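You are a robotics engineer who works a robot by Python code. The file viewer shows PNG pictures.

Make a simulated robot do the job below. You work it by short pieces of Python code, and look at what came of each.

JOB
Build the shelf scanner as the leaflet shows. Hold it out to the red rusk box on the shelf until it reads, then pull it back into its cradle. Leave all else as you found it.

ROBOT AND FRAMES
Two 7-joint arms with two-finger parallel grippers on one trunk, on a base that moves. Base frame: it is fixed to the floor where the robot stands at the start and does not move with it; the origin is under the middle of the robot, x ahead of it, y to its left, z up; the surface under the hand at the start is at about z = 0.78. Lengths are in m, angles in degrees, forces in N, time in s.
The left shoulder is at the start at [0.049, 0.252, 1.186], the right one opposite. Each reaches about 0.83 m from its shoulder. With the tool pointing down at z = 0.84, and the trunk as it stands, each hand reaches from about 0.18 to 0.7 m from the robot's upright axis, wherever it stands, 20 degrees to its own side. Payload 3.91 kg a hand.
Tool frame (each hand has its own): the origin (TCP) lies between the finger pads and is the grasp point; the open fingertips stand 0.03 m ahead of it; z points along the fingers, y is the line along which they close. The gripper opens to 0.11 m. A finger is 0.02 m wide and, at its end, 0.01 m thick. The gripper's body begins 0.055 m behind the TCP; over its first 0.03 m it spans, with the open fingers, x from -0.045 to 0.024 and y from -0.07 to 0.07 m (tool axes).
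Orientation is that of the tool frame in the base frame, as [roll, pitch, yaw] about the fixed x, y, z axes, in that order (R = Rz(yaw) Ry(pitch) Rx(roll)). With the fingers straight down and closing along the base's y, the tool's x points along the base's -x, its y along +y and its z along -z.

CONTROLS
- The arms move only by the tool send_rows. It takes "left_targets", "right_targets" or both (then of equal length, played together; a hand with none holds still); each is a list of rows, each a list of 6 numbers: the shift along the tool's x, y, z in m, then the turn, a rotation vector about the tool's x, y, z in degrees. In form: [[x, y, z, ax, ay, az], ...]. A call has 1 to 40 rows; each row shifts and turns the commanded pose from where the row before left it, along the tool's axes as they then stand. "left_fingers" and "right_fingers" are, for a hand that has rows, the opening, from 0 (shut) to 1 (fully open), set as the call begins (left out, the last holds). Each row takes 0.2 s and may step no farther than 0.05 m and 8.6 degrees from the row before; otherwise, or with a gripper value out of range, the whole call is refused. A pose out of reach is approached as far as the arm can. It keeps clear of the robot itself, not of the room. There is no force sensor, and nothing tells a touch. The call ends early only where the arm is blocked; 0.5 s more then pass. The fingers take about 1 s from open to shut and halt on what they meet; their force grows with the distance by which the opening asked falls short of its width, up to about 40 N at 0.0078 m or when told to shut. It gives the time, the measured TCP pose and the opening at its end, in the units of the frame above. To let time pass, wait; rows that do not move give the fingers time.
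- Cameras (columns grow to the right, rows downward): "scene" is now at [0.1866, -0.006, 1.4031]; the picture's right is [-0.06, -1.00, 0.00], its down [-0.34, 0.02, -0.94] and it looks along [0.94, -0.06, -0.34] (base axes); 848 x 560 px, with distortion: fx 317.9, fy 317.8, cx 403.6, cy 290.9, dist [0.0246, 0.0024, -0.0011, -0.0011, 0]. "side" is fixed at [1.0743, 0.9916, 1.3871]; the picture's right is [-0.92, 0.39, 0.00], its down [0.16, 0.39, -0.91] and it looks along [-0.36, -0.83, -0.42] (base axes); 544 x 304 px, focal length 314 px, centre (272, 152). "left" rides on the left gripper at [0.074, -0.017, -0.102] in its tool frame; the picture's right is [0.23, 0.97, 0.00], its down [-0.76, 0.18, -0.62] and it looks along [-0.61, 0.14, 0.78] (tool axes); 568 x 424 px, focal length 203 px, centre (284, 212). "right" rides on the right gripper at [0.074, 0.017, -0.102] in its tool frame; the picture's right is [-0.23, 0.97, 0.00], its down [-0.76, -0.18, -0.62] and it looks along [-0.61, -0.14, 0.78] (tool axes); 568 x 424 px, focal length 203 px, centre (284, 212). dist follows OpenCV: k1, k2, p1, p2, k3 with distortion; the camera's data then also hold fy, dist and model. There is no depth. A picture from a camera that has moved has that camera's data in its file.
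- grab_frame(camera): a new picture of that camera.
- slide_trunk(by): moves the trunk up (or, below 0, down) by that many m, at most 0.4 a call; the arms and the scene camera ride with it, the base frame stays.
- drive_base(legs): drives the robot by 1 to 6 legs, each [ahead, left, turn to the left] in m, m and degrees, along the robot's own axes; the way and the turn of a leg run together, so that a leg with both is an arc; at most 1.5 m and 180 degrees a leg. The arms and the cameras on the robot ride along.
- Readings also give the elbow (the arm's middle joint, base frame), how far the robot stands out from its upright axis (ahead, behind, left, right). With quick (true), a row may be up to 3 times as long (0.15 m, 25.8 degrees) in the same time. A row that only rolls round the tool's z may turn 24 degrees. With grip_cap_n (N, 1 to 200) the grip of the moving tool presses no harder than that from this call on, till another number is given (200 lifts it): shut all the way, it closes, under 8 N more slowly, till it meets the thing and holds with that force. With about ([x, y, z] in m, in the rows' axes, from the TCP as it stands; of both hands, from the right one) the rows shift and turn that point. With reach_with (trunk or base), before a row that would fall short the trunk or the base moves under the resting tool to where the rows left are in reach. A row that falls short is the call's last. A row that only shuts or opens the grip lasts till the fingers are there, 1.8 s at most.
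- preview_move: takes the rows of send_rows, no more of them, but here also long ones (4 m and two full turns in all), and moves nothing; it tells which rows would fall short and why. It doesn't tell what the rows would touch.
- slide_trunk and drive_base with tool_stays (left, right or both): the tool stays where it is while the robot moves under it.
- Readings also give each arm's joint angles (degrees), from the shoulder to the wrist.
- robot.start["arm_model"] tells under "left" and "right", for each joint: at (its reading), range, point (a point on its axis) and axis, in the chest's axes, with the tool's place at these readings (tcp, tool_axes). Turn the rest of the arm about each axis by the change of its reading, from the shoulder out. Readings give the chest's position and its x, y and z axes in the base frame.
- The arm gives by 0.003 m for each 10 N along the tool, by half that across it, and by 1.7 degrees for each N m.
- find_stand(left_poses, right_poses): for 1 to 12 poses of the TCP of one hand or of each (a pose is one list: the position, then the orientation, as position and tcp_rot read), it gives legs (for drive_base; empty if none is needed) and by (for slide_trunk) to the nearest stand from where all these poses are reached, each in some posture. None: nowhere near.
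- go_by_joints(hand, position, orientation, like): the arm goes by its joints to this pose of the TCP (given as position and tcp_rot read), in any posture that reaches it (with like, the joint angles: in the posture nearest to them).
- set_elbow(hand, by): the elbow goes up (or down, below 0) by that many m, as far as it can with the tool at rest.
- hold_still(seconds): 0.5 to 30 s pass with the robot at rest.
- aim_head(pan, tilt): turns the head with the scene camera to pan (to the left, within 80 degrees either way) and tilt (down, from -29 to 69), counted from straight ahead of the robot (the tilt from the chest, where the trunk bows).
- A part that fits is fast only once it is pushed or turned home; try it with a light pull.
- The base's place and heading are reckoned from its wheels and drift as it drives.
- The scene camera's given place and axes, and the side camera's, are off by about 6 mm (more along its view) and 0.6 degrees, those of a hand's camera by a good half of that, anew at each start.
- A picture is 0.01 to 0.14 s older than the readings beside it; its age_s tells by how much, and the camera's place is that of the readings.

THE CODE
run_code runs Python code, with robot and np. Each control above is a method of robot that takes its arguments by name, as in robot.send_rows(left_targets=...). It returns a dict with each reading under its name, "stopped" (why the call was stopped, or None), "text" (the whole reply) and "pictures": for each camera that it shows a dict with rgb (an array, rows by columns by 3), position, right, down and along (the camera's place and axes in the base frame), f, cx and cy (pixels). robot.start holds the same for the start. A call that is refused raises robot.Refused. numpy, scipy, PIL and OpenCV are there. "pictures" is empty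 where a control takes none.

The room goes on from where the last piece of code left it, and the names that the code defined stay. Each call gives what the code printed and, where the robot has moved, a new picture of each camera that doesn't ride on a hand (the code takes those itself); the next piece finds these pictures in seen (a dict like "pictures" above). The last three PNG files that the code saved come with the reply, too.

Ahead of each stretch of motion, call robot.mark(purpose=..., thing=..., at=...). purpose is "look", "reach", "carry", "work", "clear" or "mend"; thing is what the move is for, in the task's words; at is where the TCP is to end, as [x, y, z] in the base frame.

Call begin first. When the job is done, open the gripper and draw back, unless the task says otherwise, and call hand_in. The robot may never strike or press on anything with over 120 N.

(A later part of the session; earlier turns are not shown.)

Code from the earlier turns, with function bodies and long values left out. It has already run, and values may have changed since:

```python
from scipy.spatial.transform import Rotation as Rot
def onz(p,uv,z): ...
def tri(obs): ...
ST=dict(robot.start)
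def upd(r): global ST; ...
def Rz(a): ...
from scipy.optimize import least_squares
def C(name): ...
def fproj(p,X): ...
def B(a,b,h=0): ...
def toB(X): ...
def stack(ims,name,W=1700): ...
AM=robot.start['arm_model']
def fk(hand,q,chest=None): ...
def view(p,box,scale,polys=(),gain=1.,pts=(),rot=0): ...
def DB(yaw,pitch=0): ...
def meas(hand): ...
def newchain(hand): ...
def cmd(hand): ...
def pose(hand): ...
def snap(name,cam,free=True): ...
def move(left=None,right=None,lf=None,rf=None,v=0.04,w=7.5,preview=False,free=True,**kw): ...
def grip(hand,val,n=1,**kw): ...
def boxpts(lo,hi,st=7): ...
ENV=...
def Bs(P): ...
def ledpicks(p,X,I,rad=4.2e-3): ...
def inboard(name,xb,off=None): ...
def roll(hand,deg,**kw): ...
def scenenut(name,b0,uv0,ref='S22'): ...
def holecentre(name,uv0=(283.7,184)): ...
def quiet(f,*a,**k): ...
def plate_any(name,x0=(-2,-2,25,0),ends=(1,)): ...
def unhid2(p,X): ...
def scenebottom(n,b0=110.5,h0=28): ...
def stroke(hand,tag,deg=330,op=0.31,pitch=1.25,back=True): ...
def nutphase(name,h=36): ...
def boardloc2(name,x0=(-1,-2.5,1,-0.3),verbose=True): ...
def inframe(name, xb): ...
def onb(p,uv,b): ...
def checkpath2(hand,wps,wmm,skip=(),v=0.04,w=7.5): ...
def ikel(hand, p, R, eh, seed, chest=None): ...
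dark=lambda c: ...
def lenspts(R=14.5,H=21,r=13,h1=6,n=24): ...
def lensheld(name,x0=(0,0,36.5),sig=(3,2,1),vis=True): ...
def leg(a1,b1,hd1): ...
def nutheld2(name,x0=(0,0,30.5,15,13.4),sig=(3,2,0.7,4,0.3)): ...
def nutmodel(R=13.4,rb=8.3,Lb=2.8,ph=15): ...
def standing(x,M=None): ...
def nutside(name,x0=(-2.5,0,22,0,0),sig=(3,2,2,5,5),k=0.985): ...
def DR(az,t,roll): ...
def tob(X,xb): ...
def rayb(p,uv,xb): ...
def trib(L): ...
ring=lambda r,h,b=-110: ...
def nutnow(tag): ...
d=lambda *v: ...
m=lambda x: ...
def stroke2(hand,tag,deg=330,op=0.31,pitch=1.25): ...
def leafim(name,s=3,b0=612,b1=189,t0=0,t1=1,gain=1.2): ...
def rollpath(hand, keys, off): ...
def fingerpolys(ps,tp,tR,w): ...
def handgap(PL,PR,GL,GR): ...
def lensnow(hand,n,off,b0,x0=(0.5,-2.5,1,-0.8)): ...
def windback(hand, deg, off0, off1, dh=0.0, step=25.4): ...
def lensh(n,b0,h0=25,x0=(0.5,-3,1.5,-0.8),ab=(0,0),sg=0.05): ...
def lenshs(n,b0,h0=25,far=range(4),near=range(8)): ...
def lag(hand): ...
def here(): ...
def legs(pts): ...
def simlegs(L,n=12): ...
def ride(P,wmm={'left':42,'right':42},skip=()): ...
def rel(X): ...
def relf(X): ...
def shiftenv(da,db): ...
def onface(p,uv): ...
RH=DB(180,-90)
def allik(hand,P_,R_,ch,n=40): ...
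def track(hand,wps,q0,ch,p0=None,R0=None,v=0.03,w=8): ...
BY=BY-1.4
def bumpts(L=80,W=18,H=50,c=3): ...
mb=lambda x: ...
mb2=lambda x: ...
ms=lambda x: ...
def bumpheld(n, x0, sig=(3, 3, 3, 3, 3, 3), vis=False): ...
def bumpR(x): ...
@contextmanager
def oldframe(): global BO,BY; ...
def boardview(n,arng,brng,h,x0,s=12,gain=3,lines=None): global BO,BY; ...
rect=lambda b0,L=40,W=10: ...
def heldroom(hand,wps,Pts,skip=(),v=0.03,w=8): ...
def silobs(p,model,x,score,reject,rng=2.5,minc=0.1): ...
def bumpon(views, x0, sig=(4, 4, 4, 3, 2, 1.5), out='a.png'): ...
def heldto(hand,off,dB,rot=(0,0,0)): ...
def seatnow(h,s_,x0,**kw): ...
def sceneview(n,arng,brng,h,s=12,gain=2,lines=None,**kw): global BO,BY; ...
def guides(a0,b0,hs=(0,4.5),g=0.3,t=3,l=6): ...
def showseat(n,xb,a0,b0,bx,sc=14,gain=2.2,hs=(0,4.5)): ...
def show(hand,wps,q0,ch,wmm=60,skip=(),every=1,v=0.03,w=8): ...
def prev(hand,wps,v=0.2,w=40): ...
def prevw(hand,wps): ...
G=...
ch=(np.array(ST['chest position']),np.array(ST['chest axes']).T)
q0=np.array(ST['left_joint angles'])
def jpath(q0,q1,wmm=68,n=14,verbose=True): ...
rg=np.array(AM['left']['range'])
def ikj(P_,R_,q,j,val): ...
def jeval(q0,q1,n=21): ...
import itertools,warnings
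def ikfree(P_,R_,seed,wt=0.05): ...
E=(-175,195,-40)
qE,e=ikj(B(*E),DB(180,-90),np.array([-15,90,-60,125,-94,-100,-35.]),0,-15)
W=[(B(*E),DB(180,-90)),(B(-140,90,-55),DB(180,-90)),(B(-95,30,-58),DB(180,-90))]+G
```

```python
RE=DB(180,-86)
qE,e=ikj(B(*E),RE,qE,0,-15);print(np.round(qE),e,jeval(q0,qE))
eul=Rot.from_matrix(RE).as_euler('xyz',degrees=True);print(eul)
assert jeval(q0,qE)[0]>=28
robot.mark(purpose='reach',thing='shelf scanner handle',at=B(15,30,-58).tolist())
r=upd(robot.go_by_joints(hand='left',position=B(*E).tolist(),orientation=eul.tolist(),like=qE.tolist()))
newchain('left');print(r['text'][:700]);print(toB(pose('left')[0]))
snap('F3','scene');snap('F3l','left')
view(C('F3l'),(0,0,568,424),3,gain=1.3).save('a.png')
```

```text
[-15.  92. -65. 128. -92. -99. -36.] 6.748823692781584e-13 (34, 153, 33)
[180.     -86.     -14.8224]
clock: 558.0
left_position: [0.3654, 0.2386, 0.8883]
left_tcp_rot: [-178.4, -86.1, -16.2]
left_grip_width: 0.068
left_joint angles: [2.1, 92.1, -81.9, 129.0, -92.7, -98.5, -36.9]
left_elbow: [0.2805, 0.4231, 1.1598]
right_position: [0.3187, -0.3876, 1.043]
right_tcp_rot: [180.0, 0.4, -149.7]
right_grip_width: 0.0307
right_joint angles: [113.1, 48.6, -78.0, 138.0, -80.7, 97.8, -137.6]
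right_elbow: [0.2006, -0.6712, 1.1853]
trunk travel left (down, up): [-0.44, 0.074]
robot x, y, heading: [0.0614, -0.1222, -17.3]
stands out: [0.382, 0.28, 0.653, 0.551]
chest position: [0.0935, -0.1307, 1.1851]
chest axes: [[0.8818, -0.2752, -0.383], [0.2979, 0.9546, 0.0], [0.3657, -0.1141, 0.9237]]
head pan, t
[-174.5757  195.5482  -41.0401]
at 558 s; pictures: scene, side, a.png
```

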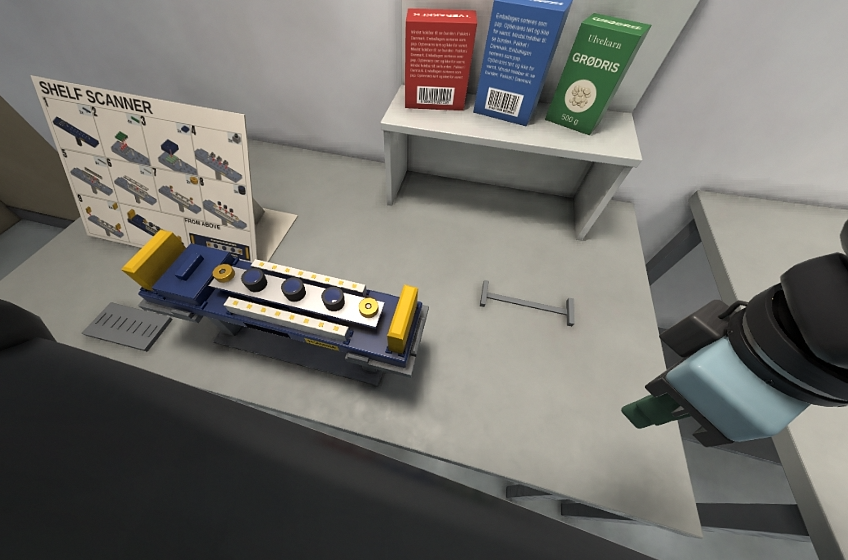

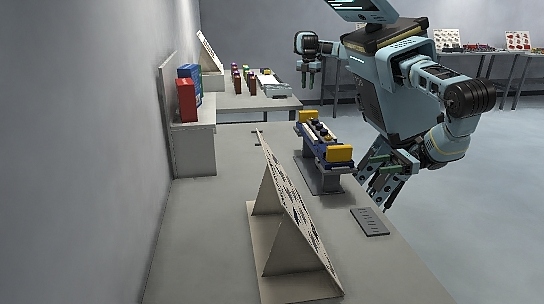

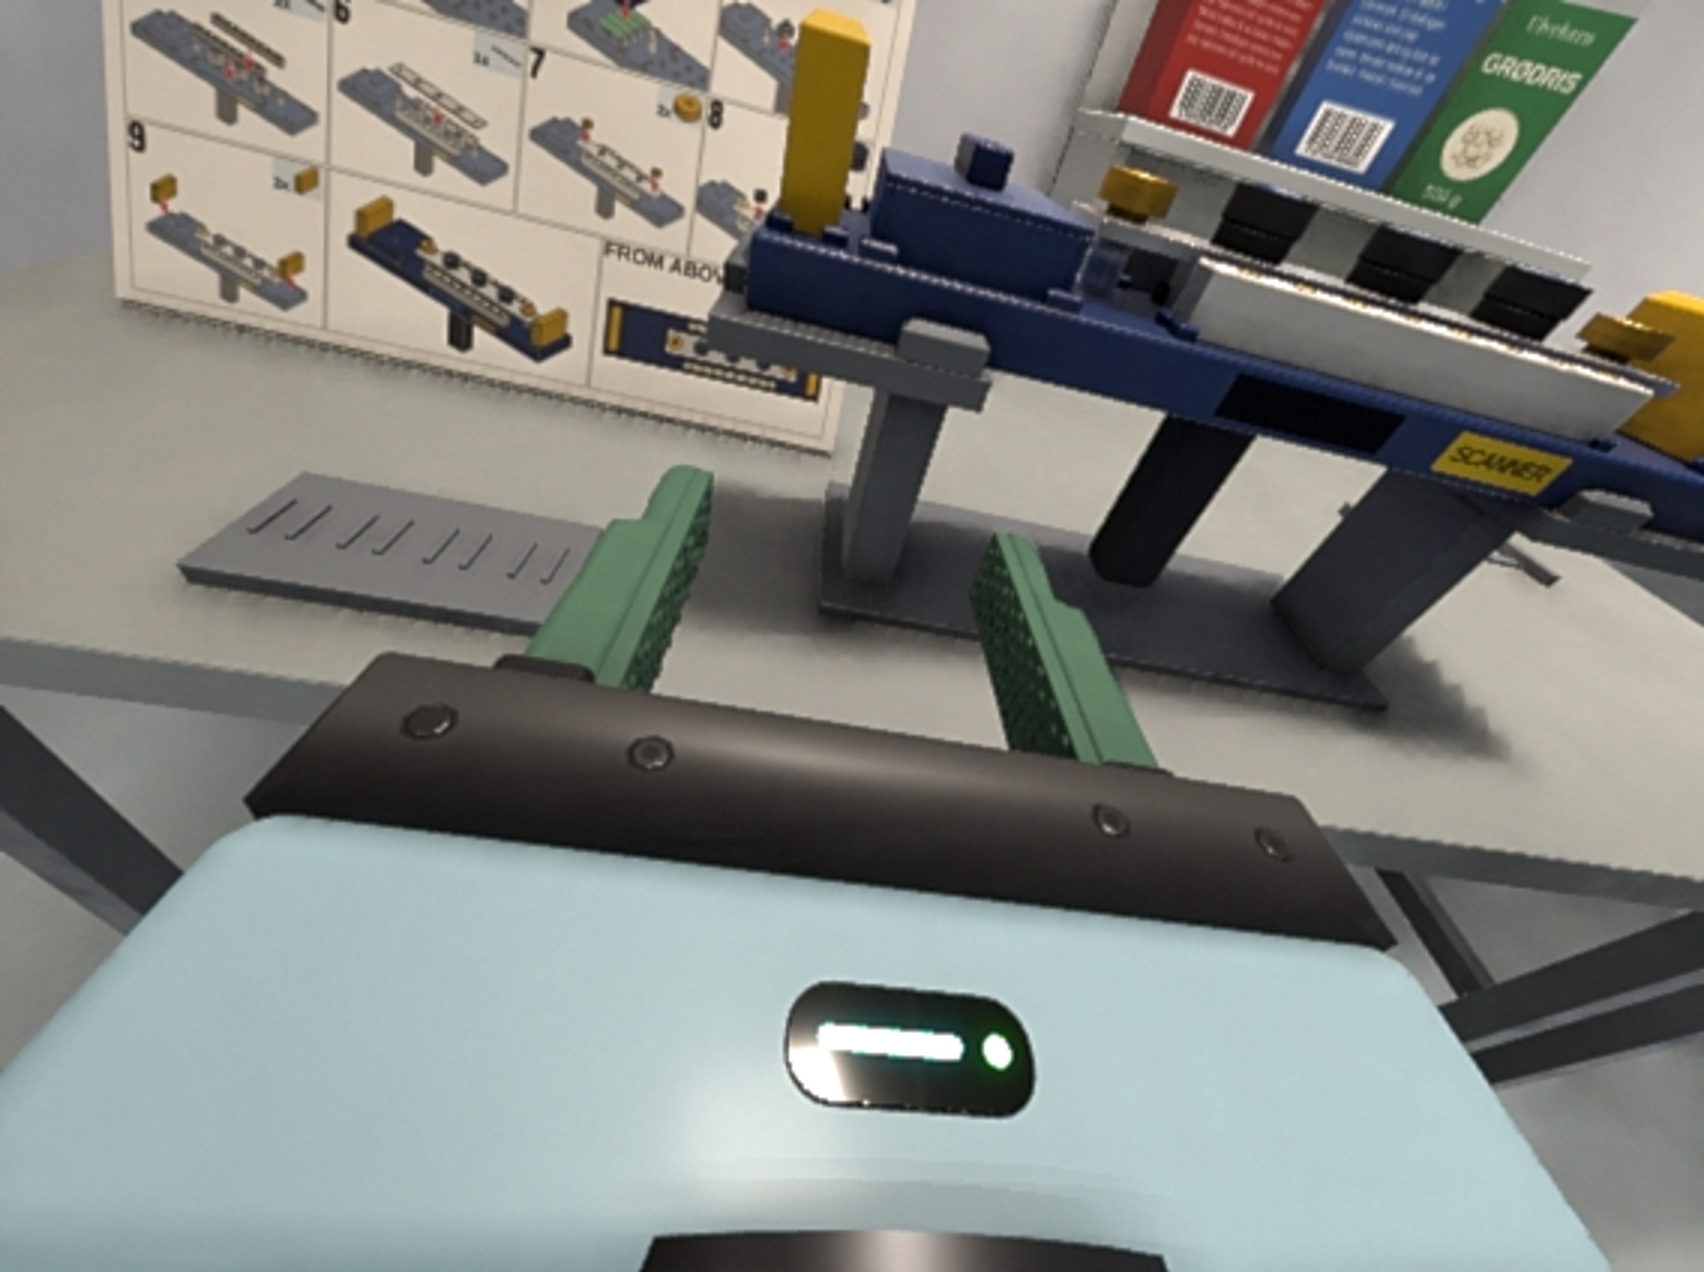

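```python
def boxl(lo,hi):
    import itertools
    V=np.array(list(itertools.product(*zip(lo,hi))),float);L=[]
    for i in range(8):
        for j in range(i+1,8):
            if (V[i]!=V[j]).sum()==1: L.append(np.linspace(V[i],V[j],8))
    return L
def drawboxes(p,bx,box,sc,gain=1.5):
    polys=[[tuple(fproj(p,B(*x))) for x in l] for lo,hi in bx for l in boxl(lo,hi)]
    return view(p,box,sc,polys=polys,gain=gain)
bx=[((-48,-176,-26),(48,237,0)),((-15,15,-120),(15,45,-26))]
stack([drawboxes(C('F3l'),bx,(230,60,568,250),5),drawboxes(C('F2l'),bx,(280,70,568,270),5)],'a.png')
```

```text
Traceback (most recent call last):
  File "code307", line 12, in <module>
    stack([drawboxes(C('F3l'),bx,(230,60,568,250),5),drawboxes(C('F2l'),bx,(280,70,568,270),5)],'a.png')
           ~~~~~~~~~^^^^^^^^^^^^^^^^^^^^^^^^^^^^^^^^
  File "code307", line 10, in drawboxes
    return view(p,box,sc,polys=polys,gain=gain)
  File "code19", line 38, in view
    for pl in polys: d.line([((u-box[0])*scale,(v-box[1])*scale) for u,v in pl],fill=(255,0,255))
                                                                     ^^^
ValueError: not enough values to unpack (expected 2, got 1)
at 558 s; pictures: none, as the robot has not moved
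```

```python
def drawboxes(p,bx,box,sc,gain=1.5):
    polys=[np.array(fproj(p,Bs(l))).reshape(-1,2) for lo,hi in bx for l in boxl(lo,hi)]
    return view(p,box,sc,polys=polys,gain=gain)
stack([drawboxes(C('F3l'),bx,(230,60,568,250),5),drawboxes(C('F2l'),bx,(280,70,568,270),5)],'a.png')
```

```text
at 558 s; pictures: a.png
```

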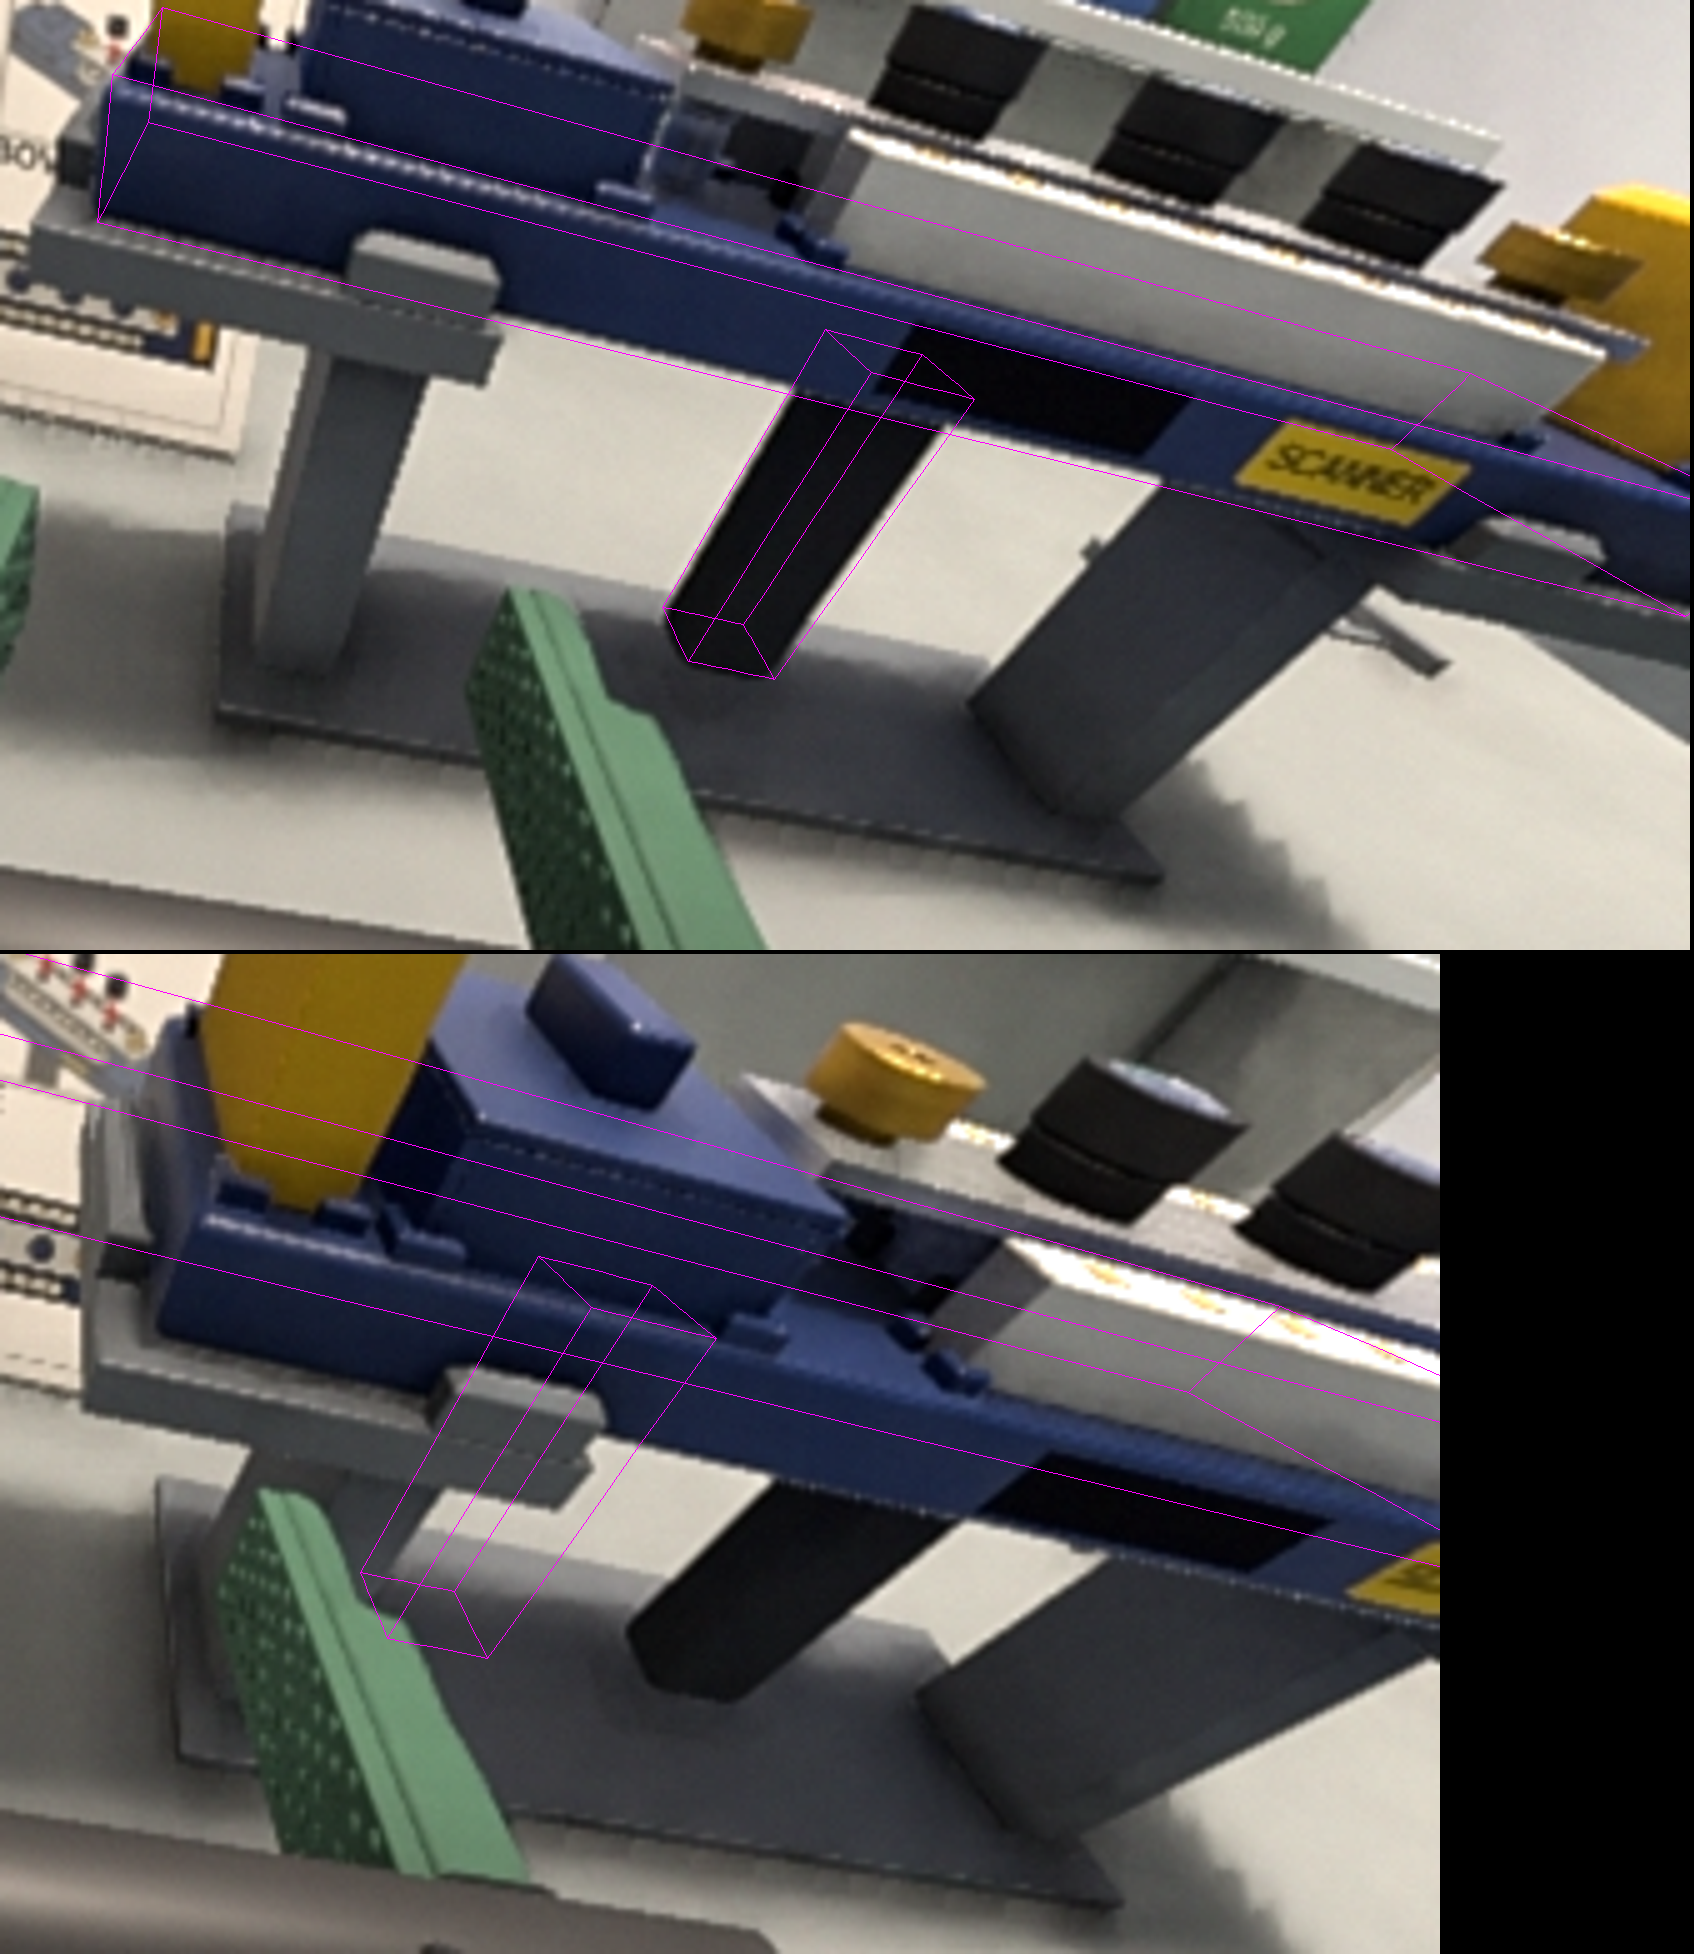

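```python
ch=(np.array(ST['chest position']),np.array(ST['chest axes']).T)
q0=np.array(ST['left_joint angles']);p0,R0=pose('left')
ENV['handle']=(np.array([0,30,-73.5]),np.array([15,15,47.5]),np.eye(3))
W=[(B(-145,90,-44),RH),(B(-100,30,-41),RH)]
print(np.round(RH-DB(180,-90),4).max())
o=show('left',[(p0,R0)]+W,q0,ch,wmm=68)
checkpath2('left',W,68)
assert max(x[1] for x in o)<0.5
r=move(left=W,v=0.035)
print(r['text'][:500])
snap('F4','scene');snap('F4l','left')
bx=[((-48,-176,-26),(48,237,0)),((-15,15,-121),(15,45,-26))]
stack([view(C('F4l'),(0,0,568,300),3,gain=1.5),drawboxes(C('F4l'),bx,(0,0,568,300),3)],'a.png')
```

```text
0.0237
0 [-175.  196.  -41.] [2, 92, -82, 129, -93, -98, -37] e0.0 el [-301.  352.  230.] clr 80 cradleL tip (233, 'cradleL')
1 [-167.  169.  -42.] [3, 89, -81, 131, -93, -97, -42] e0.0 el [-306.  351.  211.] clr 74 cradleL tip (228, 'cradleL')
2 [-160.  143.  -43.] [4, 85, -79, 133, -93, -96, -48] e0.0 el [-313.  348.  189.] clr 67 cradleL tip (223, 'cradleL')
3 [-152.  116.  -43.] [5, 80, -78, 134, -93, -94, -54] e0.0 el [-319.  343.  165.] clr 60 cradleL tip (219, 'cradleL')
4 [-143.   91.  -44.] [5, 76, -76, 135, -93, -92, -59] e0.0 el [-325.  335.  140.] clr 54 cradleL tip (213, 'cradleL')
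5 [-130.   70.  -43.] [7, 72, -75, 136, -91, -90, -64] e0.0 el [-327.  327.  120.] clr 51 board tip (204, 'cradleL')
6 [-115.   50.  -42.] [9, 68, -73, 137, -89, -87, -68] e0.0 el [-327.  318.  100.] clr 36 board tip (194, 'cradleL')
7 [-100.   30.  -41.] [11, 64, -72, 137, -87, -85, -73] e0.0 el [-327.  307.   79.] clr 21 board tip (186, 'cradleL')
least room 21.5 board tip row 4 of 5 [72, 63, 53, 43, 21]
t=559.8 left tip [-71.6  30.8 -40.3] [  30.2   89.9 -148.5] meas-cmd [-1.   0.4  1.4 -0.1  0.2 -0. ] w=68.0 q [13, 64, -75, 136, -86, -86, -72]
clock: 559.8
left_position: [0.3942, 0.0601, 0.8896]
left_tcp_rot: [155.5, -89.7, 11.0]
left_grip_width: 0.068
left_joint angles: [12.8, 63.9, -75.0, 135.8, -85.8, -85.8, -71.6]
left_elbow: [0.2518, 0.3811, 1.0169]
right_position: [0.3189, -0.3877, 1.0428]
right_tcp_rot: [180.0, 0.4, -149.7]
right_grip_width: 0.0307
right_joint angles: [111.2, 48.7, -79.6, 137.7, -82.5, 96.8, -138.3]
right_elbow: [0.1947, -0.6672, 1.1947]
left joints allow a turn about the tool's z of: [100.0, -240.0]
trunk trav
at 560 s; pictures: scene, side, a.png
```

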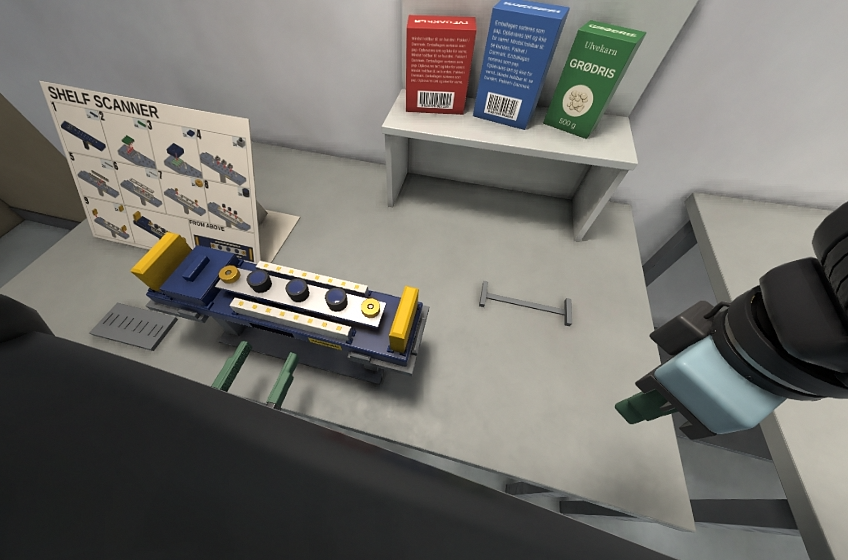

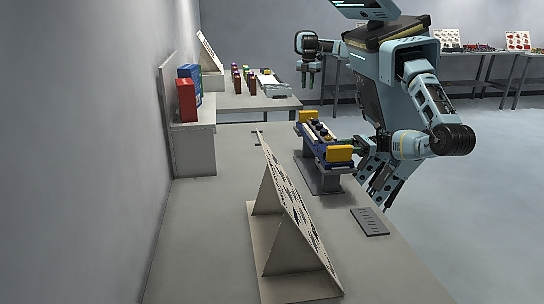

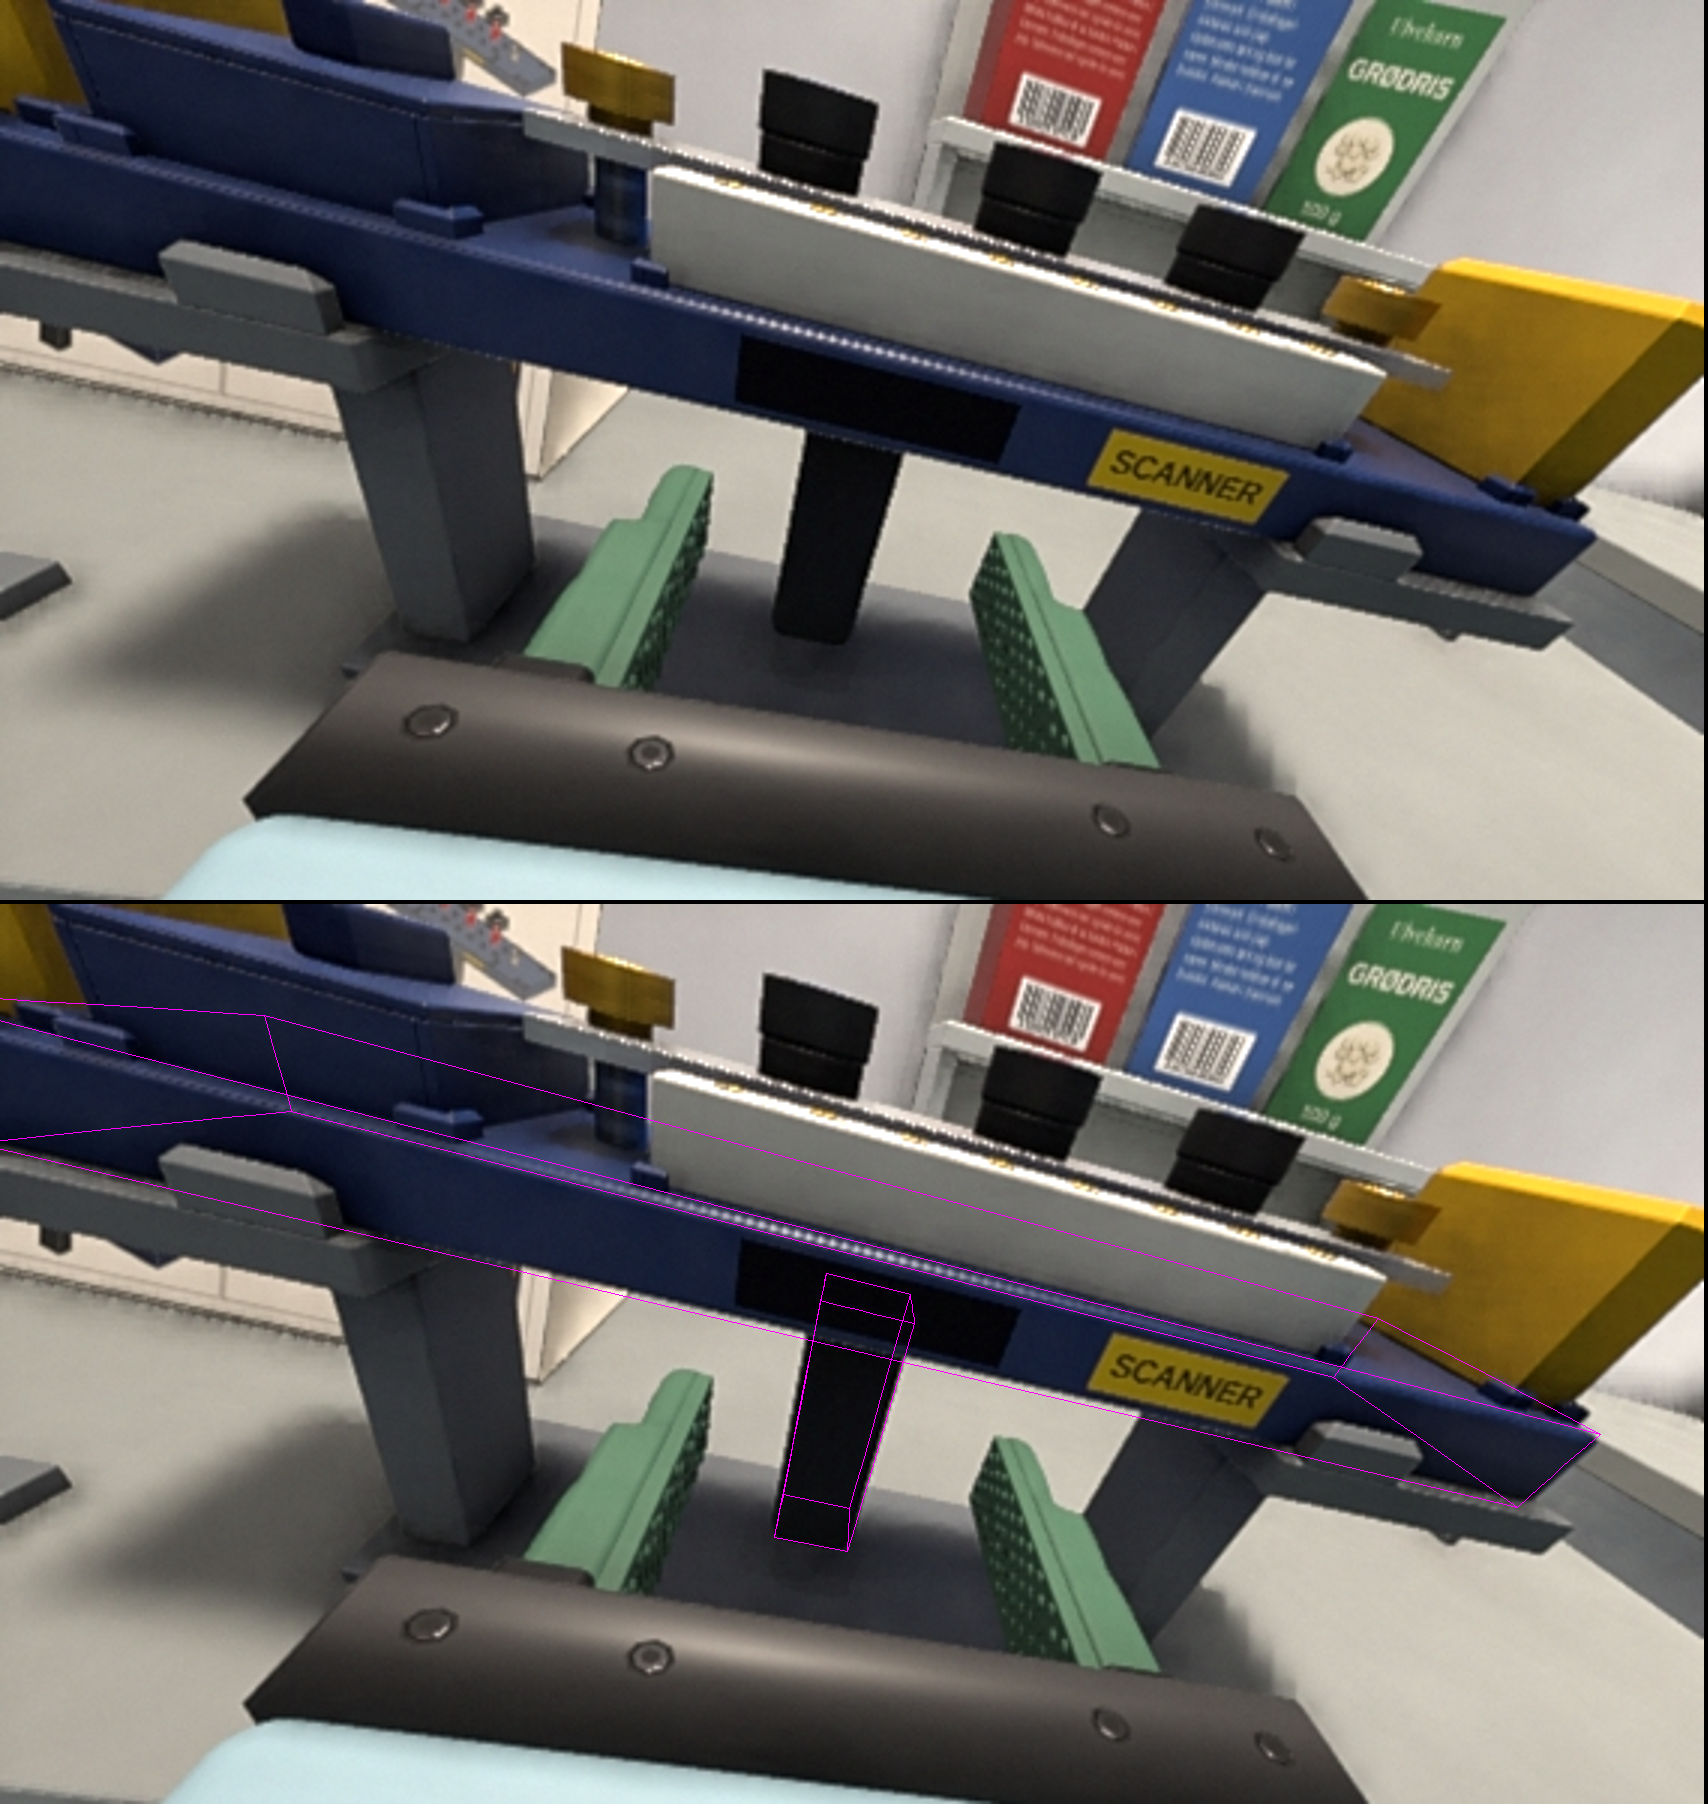

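```python
RH=DB(180,-90)
stack([view(C('F4'),(370,0,490,140),7),view(C('F4l'),(300,0,400,70),8),view(C('F3l'),(355,0,455,60),8)],'a.png')
print(C('F4')['position'],toB(C('F4')['position']))
```

```text
[ 0.2283 -0.1467  1.3462] [-208.2041 -212.9087  416.8456]
at 560 s; pictures: a.png
```

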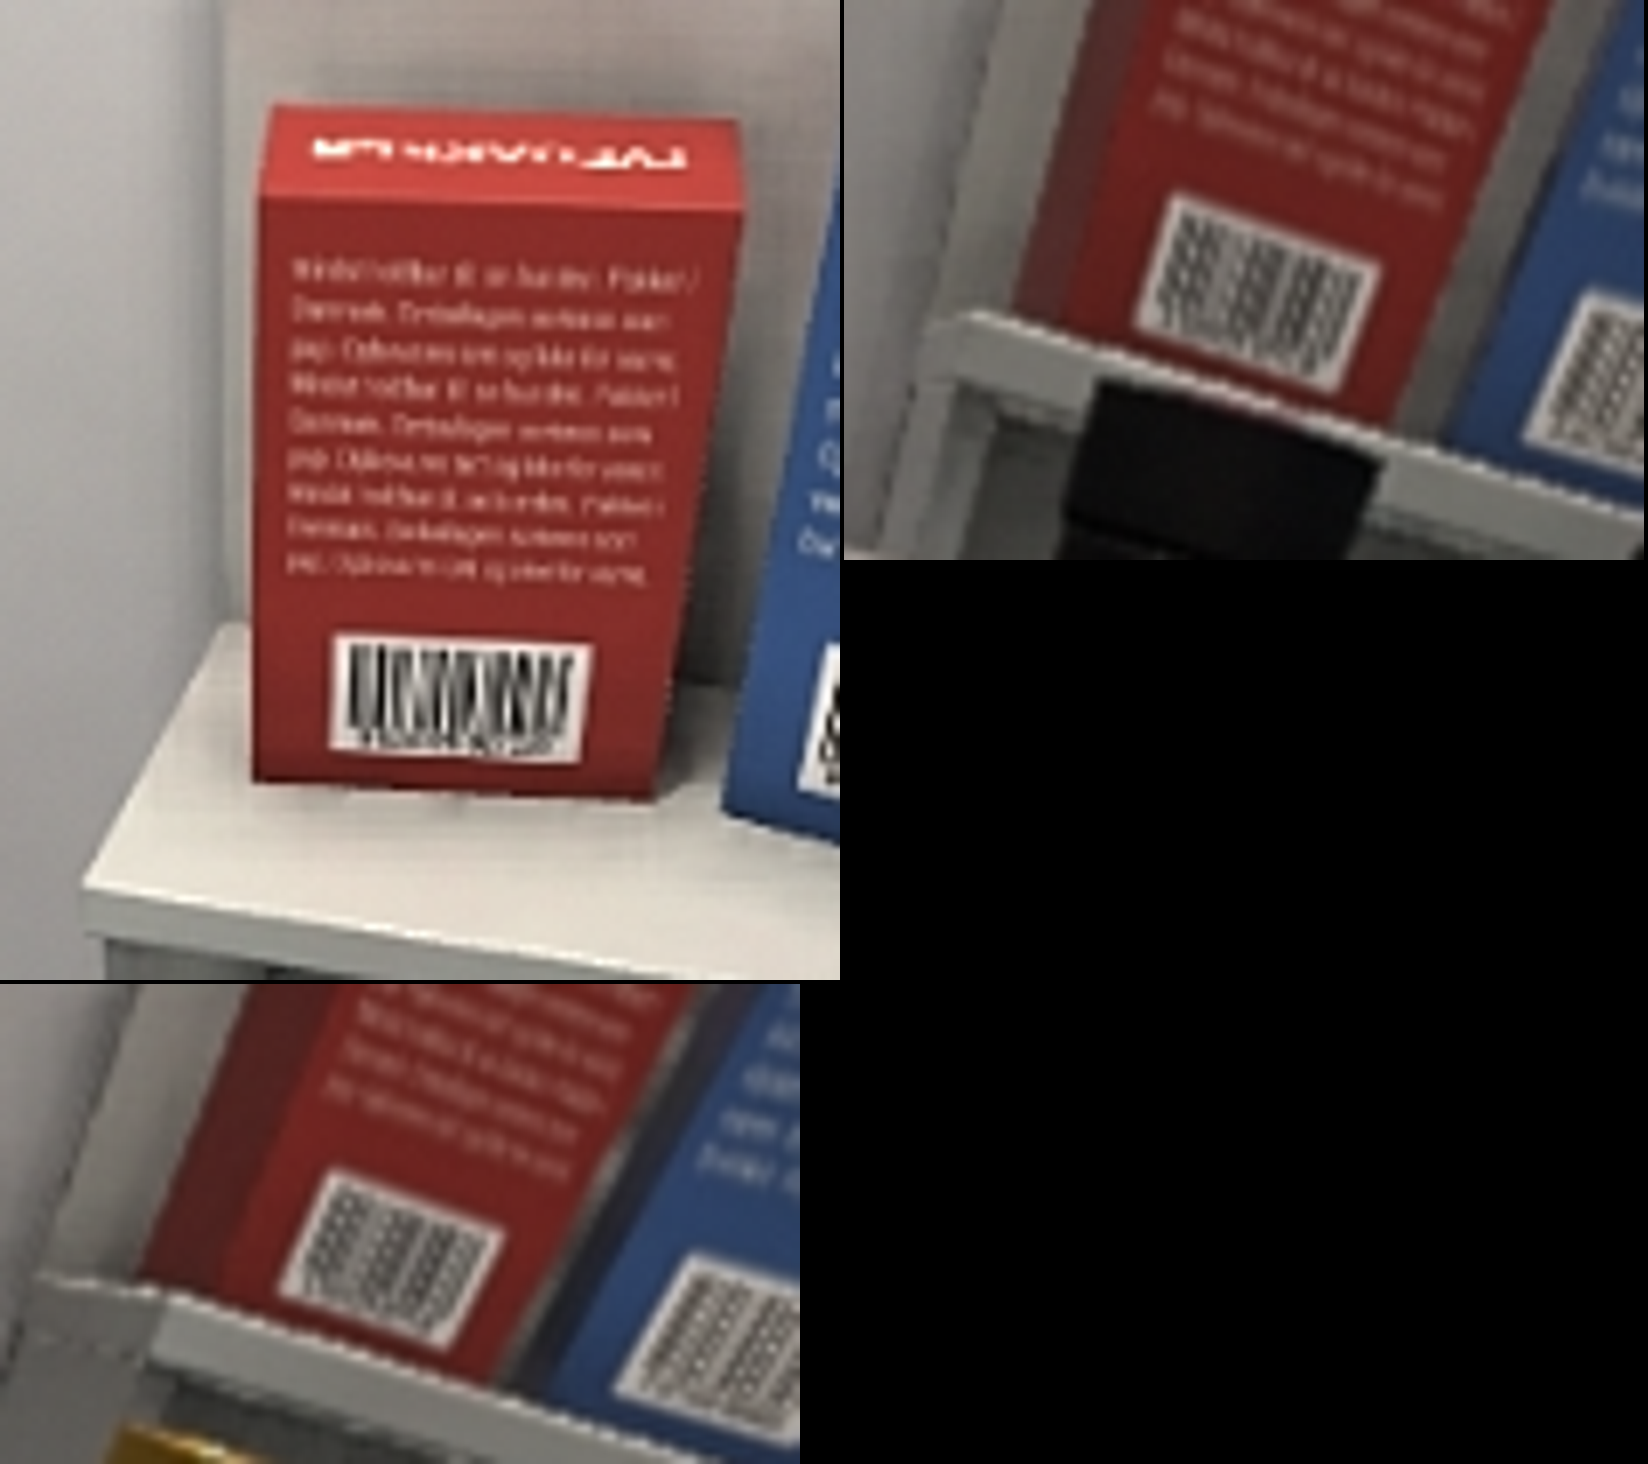

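```python
S_=lambda x,y:(370+x/7-0.5,y/7-0.5)
L4_=lambda x,y:(300+(x-844)/8-0.5,y/8-0.5)
L3_=lambda x,y:(355+x/8-0.5,(y-984)/8-0.5)
cs=[((334,634),(1174,192),(332,1168)),((594,644),(1383,263),(505,1227)),((580,764),(1335,393),(447,1351)),((329,750),(1134,325),(277,1293)),((82,885),(975,312),(165,1297))]
for s,l4,l3 in cs:
    X=tri([(C('F4'),S_(*s)),(C('F4l'),L4_(*l4)),(C('F3l'),L3_(*l3))])
    print(np.round(toB(X[0] if isinstance(X,tuple) else X),1), X[1] if isinstance(X,tuple) else '')
for s in [(252,782),(654,801),(722,812),(82,885)]:
    print(np.round(toB(onz(C('F4'),S_(*s),B(0,0,67)[2])),1))
```

```text
[458.8 -59.7 109.1] [array([0.4, 0.4]), array([-0.4,  0.1]), array([ 0.3, -0.4])]
[ 473.1 -131.1  109.8] [array([0.2, 0. ]), array([-0.6,  0.1]), array([ 0.4, -0.1])]
[ 473.1 -131.7   77.3] [array([0.2, 0.2]), array([-0.3,  0.3]), array([ 0.3, -0.4])]
[459.1 -59.6  77.6] [array([0.4, 0.5]), array([-0.5,  0.2]), array([ 0.3, -0.6])]
[392.4  -3.6  65.5] [array([ 0.4, -0. ]), array([-1.2,  0.3]), array([ 0.8, -0.3])]
[457.2 -35.8  67. ]
[ 479.8 -153.8   67. ]
[ 479.1 -174.2   67. ]
[389.6  -3.7  67. ]
at 560 s; pictures: none, as the robot has not moved
```

```python
BC=np.array([466,-95.5,93.5])
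PG=np.array([-4,31,-40.])
W=[(B(-60,31,-40),RH,0.025),(B(*PG),RH,0.018)]
checkpath2('left',W,60)
robot.mark(purpose='reach',thing='shelf scanner handle',at=B(*PG).tolist())
r=move(left=W,lf=0.5)
snap('F5','scene');snap('F5l','left')
stack([view(C('F5l'),(0,0,568,300),3,gain=1.5),drawboxes(C('F5l'),bx,(0,0,568,300),3)],'a.png')
print(toB(meas('left')[:3,3]))
```

```text
least room 3.0 board finger row 4 of 6 [4, 4, 2, 2, 2, 3]
t=561.3 left tip [ 25.6  30.6 -40.2] [  23.9   89.9 -156.1] meas-cmd [ 2.2 -1.2 -0.2 -0.1  0.3 -0.1] w=54.5 q [23, 62, -66, 131, -71, -74, -72]
[ -1.8248  29.803  -40.2329]
at 561 s; pictures: scene, side, a.png
```

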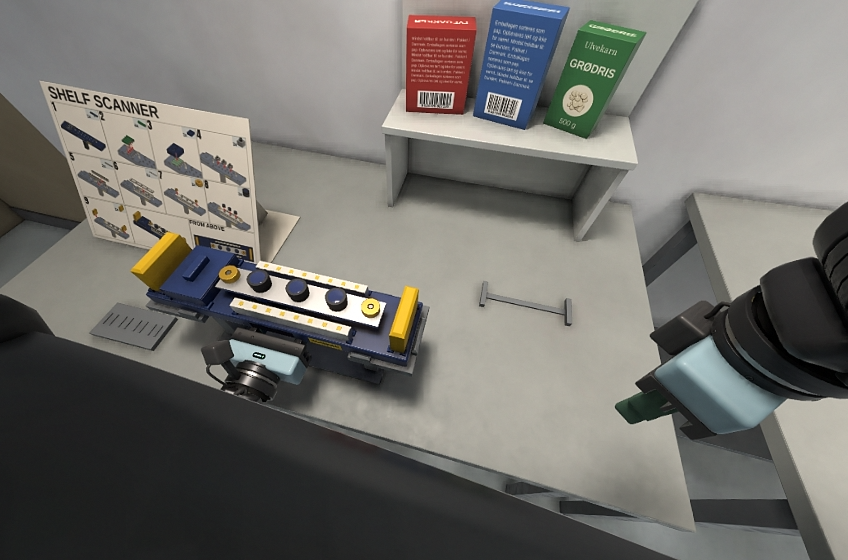

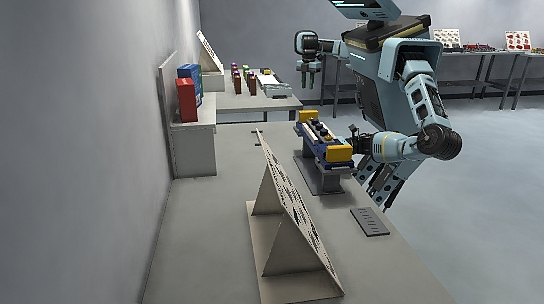

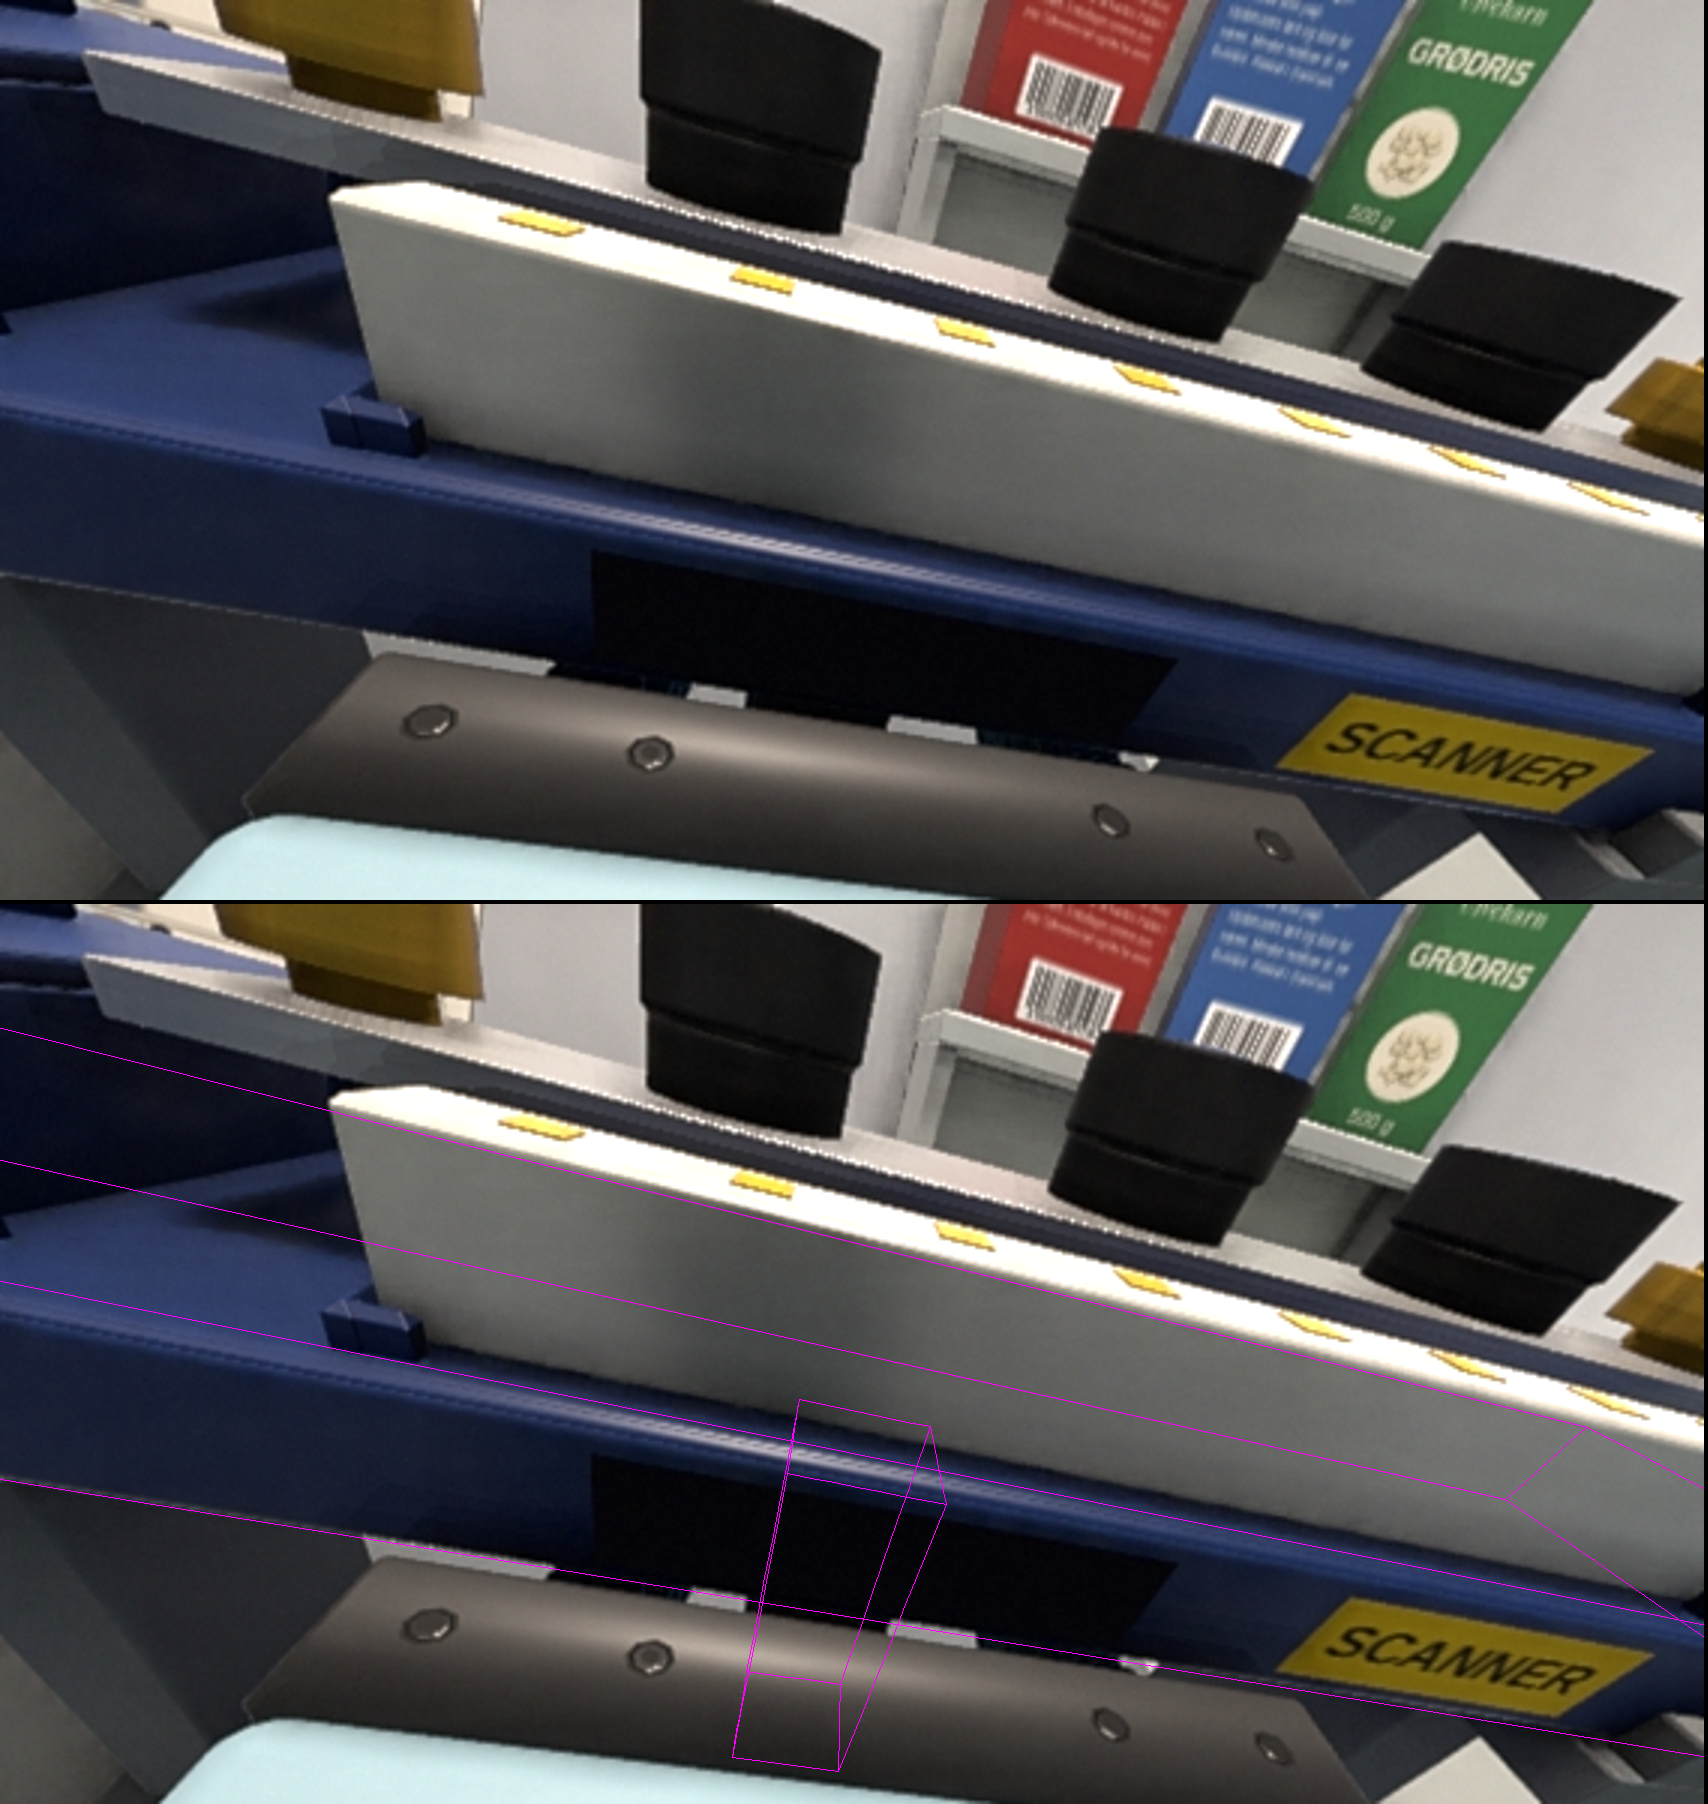

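```python
r=grip('left',0.0)
snap('F6','scene');snap('F6l','left',False)
TG=cmd('left').copy();print(toB(TG[:3,3]),toB(meas('left')[:3,3]))
stack([view(C('F5l'),(0,0,568,300),3,gain=1.5),view(C('F6l'),(0,0,568,300),3,gain=1.5)],'a.png')
SC=['board','guides','cells','rib','m0','m60','m-60','plate','barN','barF','lensM','lensL','lensR','nutL','nutR','postL','postR','bumpL','bumpR','handle']
PB=np.concatenate([boxpts(ENV[k][0]-ENV[k][1],ENV[k][0]+ENV[k][1],8) for k in ['board','cells','rib','barN','barF','lensM','lensL','lensR','bumpL','bumpR','handle']])
pG,RG=pose('left')
HP=(Bs(PB)-pG)@RG*1000
print(HP.min(0),HP.max(0))
# cradle lips and boxes on the shelf
ENV['cradleL2']=(np.array([-3,168,-20.]),np.array([59,18,6.]),np.eye(3))
ENV['red']=(np.array([488,-91,137.]),np.array([22,60,70.]),Rz(11))
ENV['blue']=(np.array([490,-232,150.]),np.array([28,60,85.]),Rz(-12))
def scanpose(D,yaw,hh=None):
    hh=BC[2] if hh is None else hh
    el=np.degrees(np.arcsin((hh-BC[2])/D));R=DB(180+yaw,el)
    n=Rz(-BY)@R[:,0];lens=BC-n*D
    off=RG.T@(B(0,0,42)-pG)
    return B(*lens)-R@off,R
for D,y,hh in [(150,9,None),(130,9,None),(110,8,105),(90,8,115)]:
    P_,R_=scanpose(D,y,hh);print(D,np.round(toB(P_)),np.round(Rz(-BY)@R_[:,0],2))
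```

```text
t=562.1 left grip w=33.8 meas-cmd [ 0.1 -0.3 -0.4 -0.   0.1 -0. ] None
[ -3.356   30.5748 -40.1883] [ -3.2208  30.2518 -40.5871]
[ -80.8424 -206.435   -44.7948] [ 90.4092 206.6229  51.4147]
150 [ 232. -102.   97.] [0.99 0.16 0.  ]
130 [252. -98.  97.] [0.99 0.16 0.  ]
110 [273. -92. 117.] [ 0.98  0.14 -0.1 ]
90 [297. -88. 138.] [ 0.96  0.14 -0.24]
at 562 s; pictures: scene, side, a.png
```

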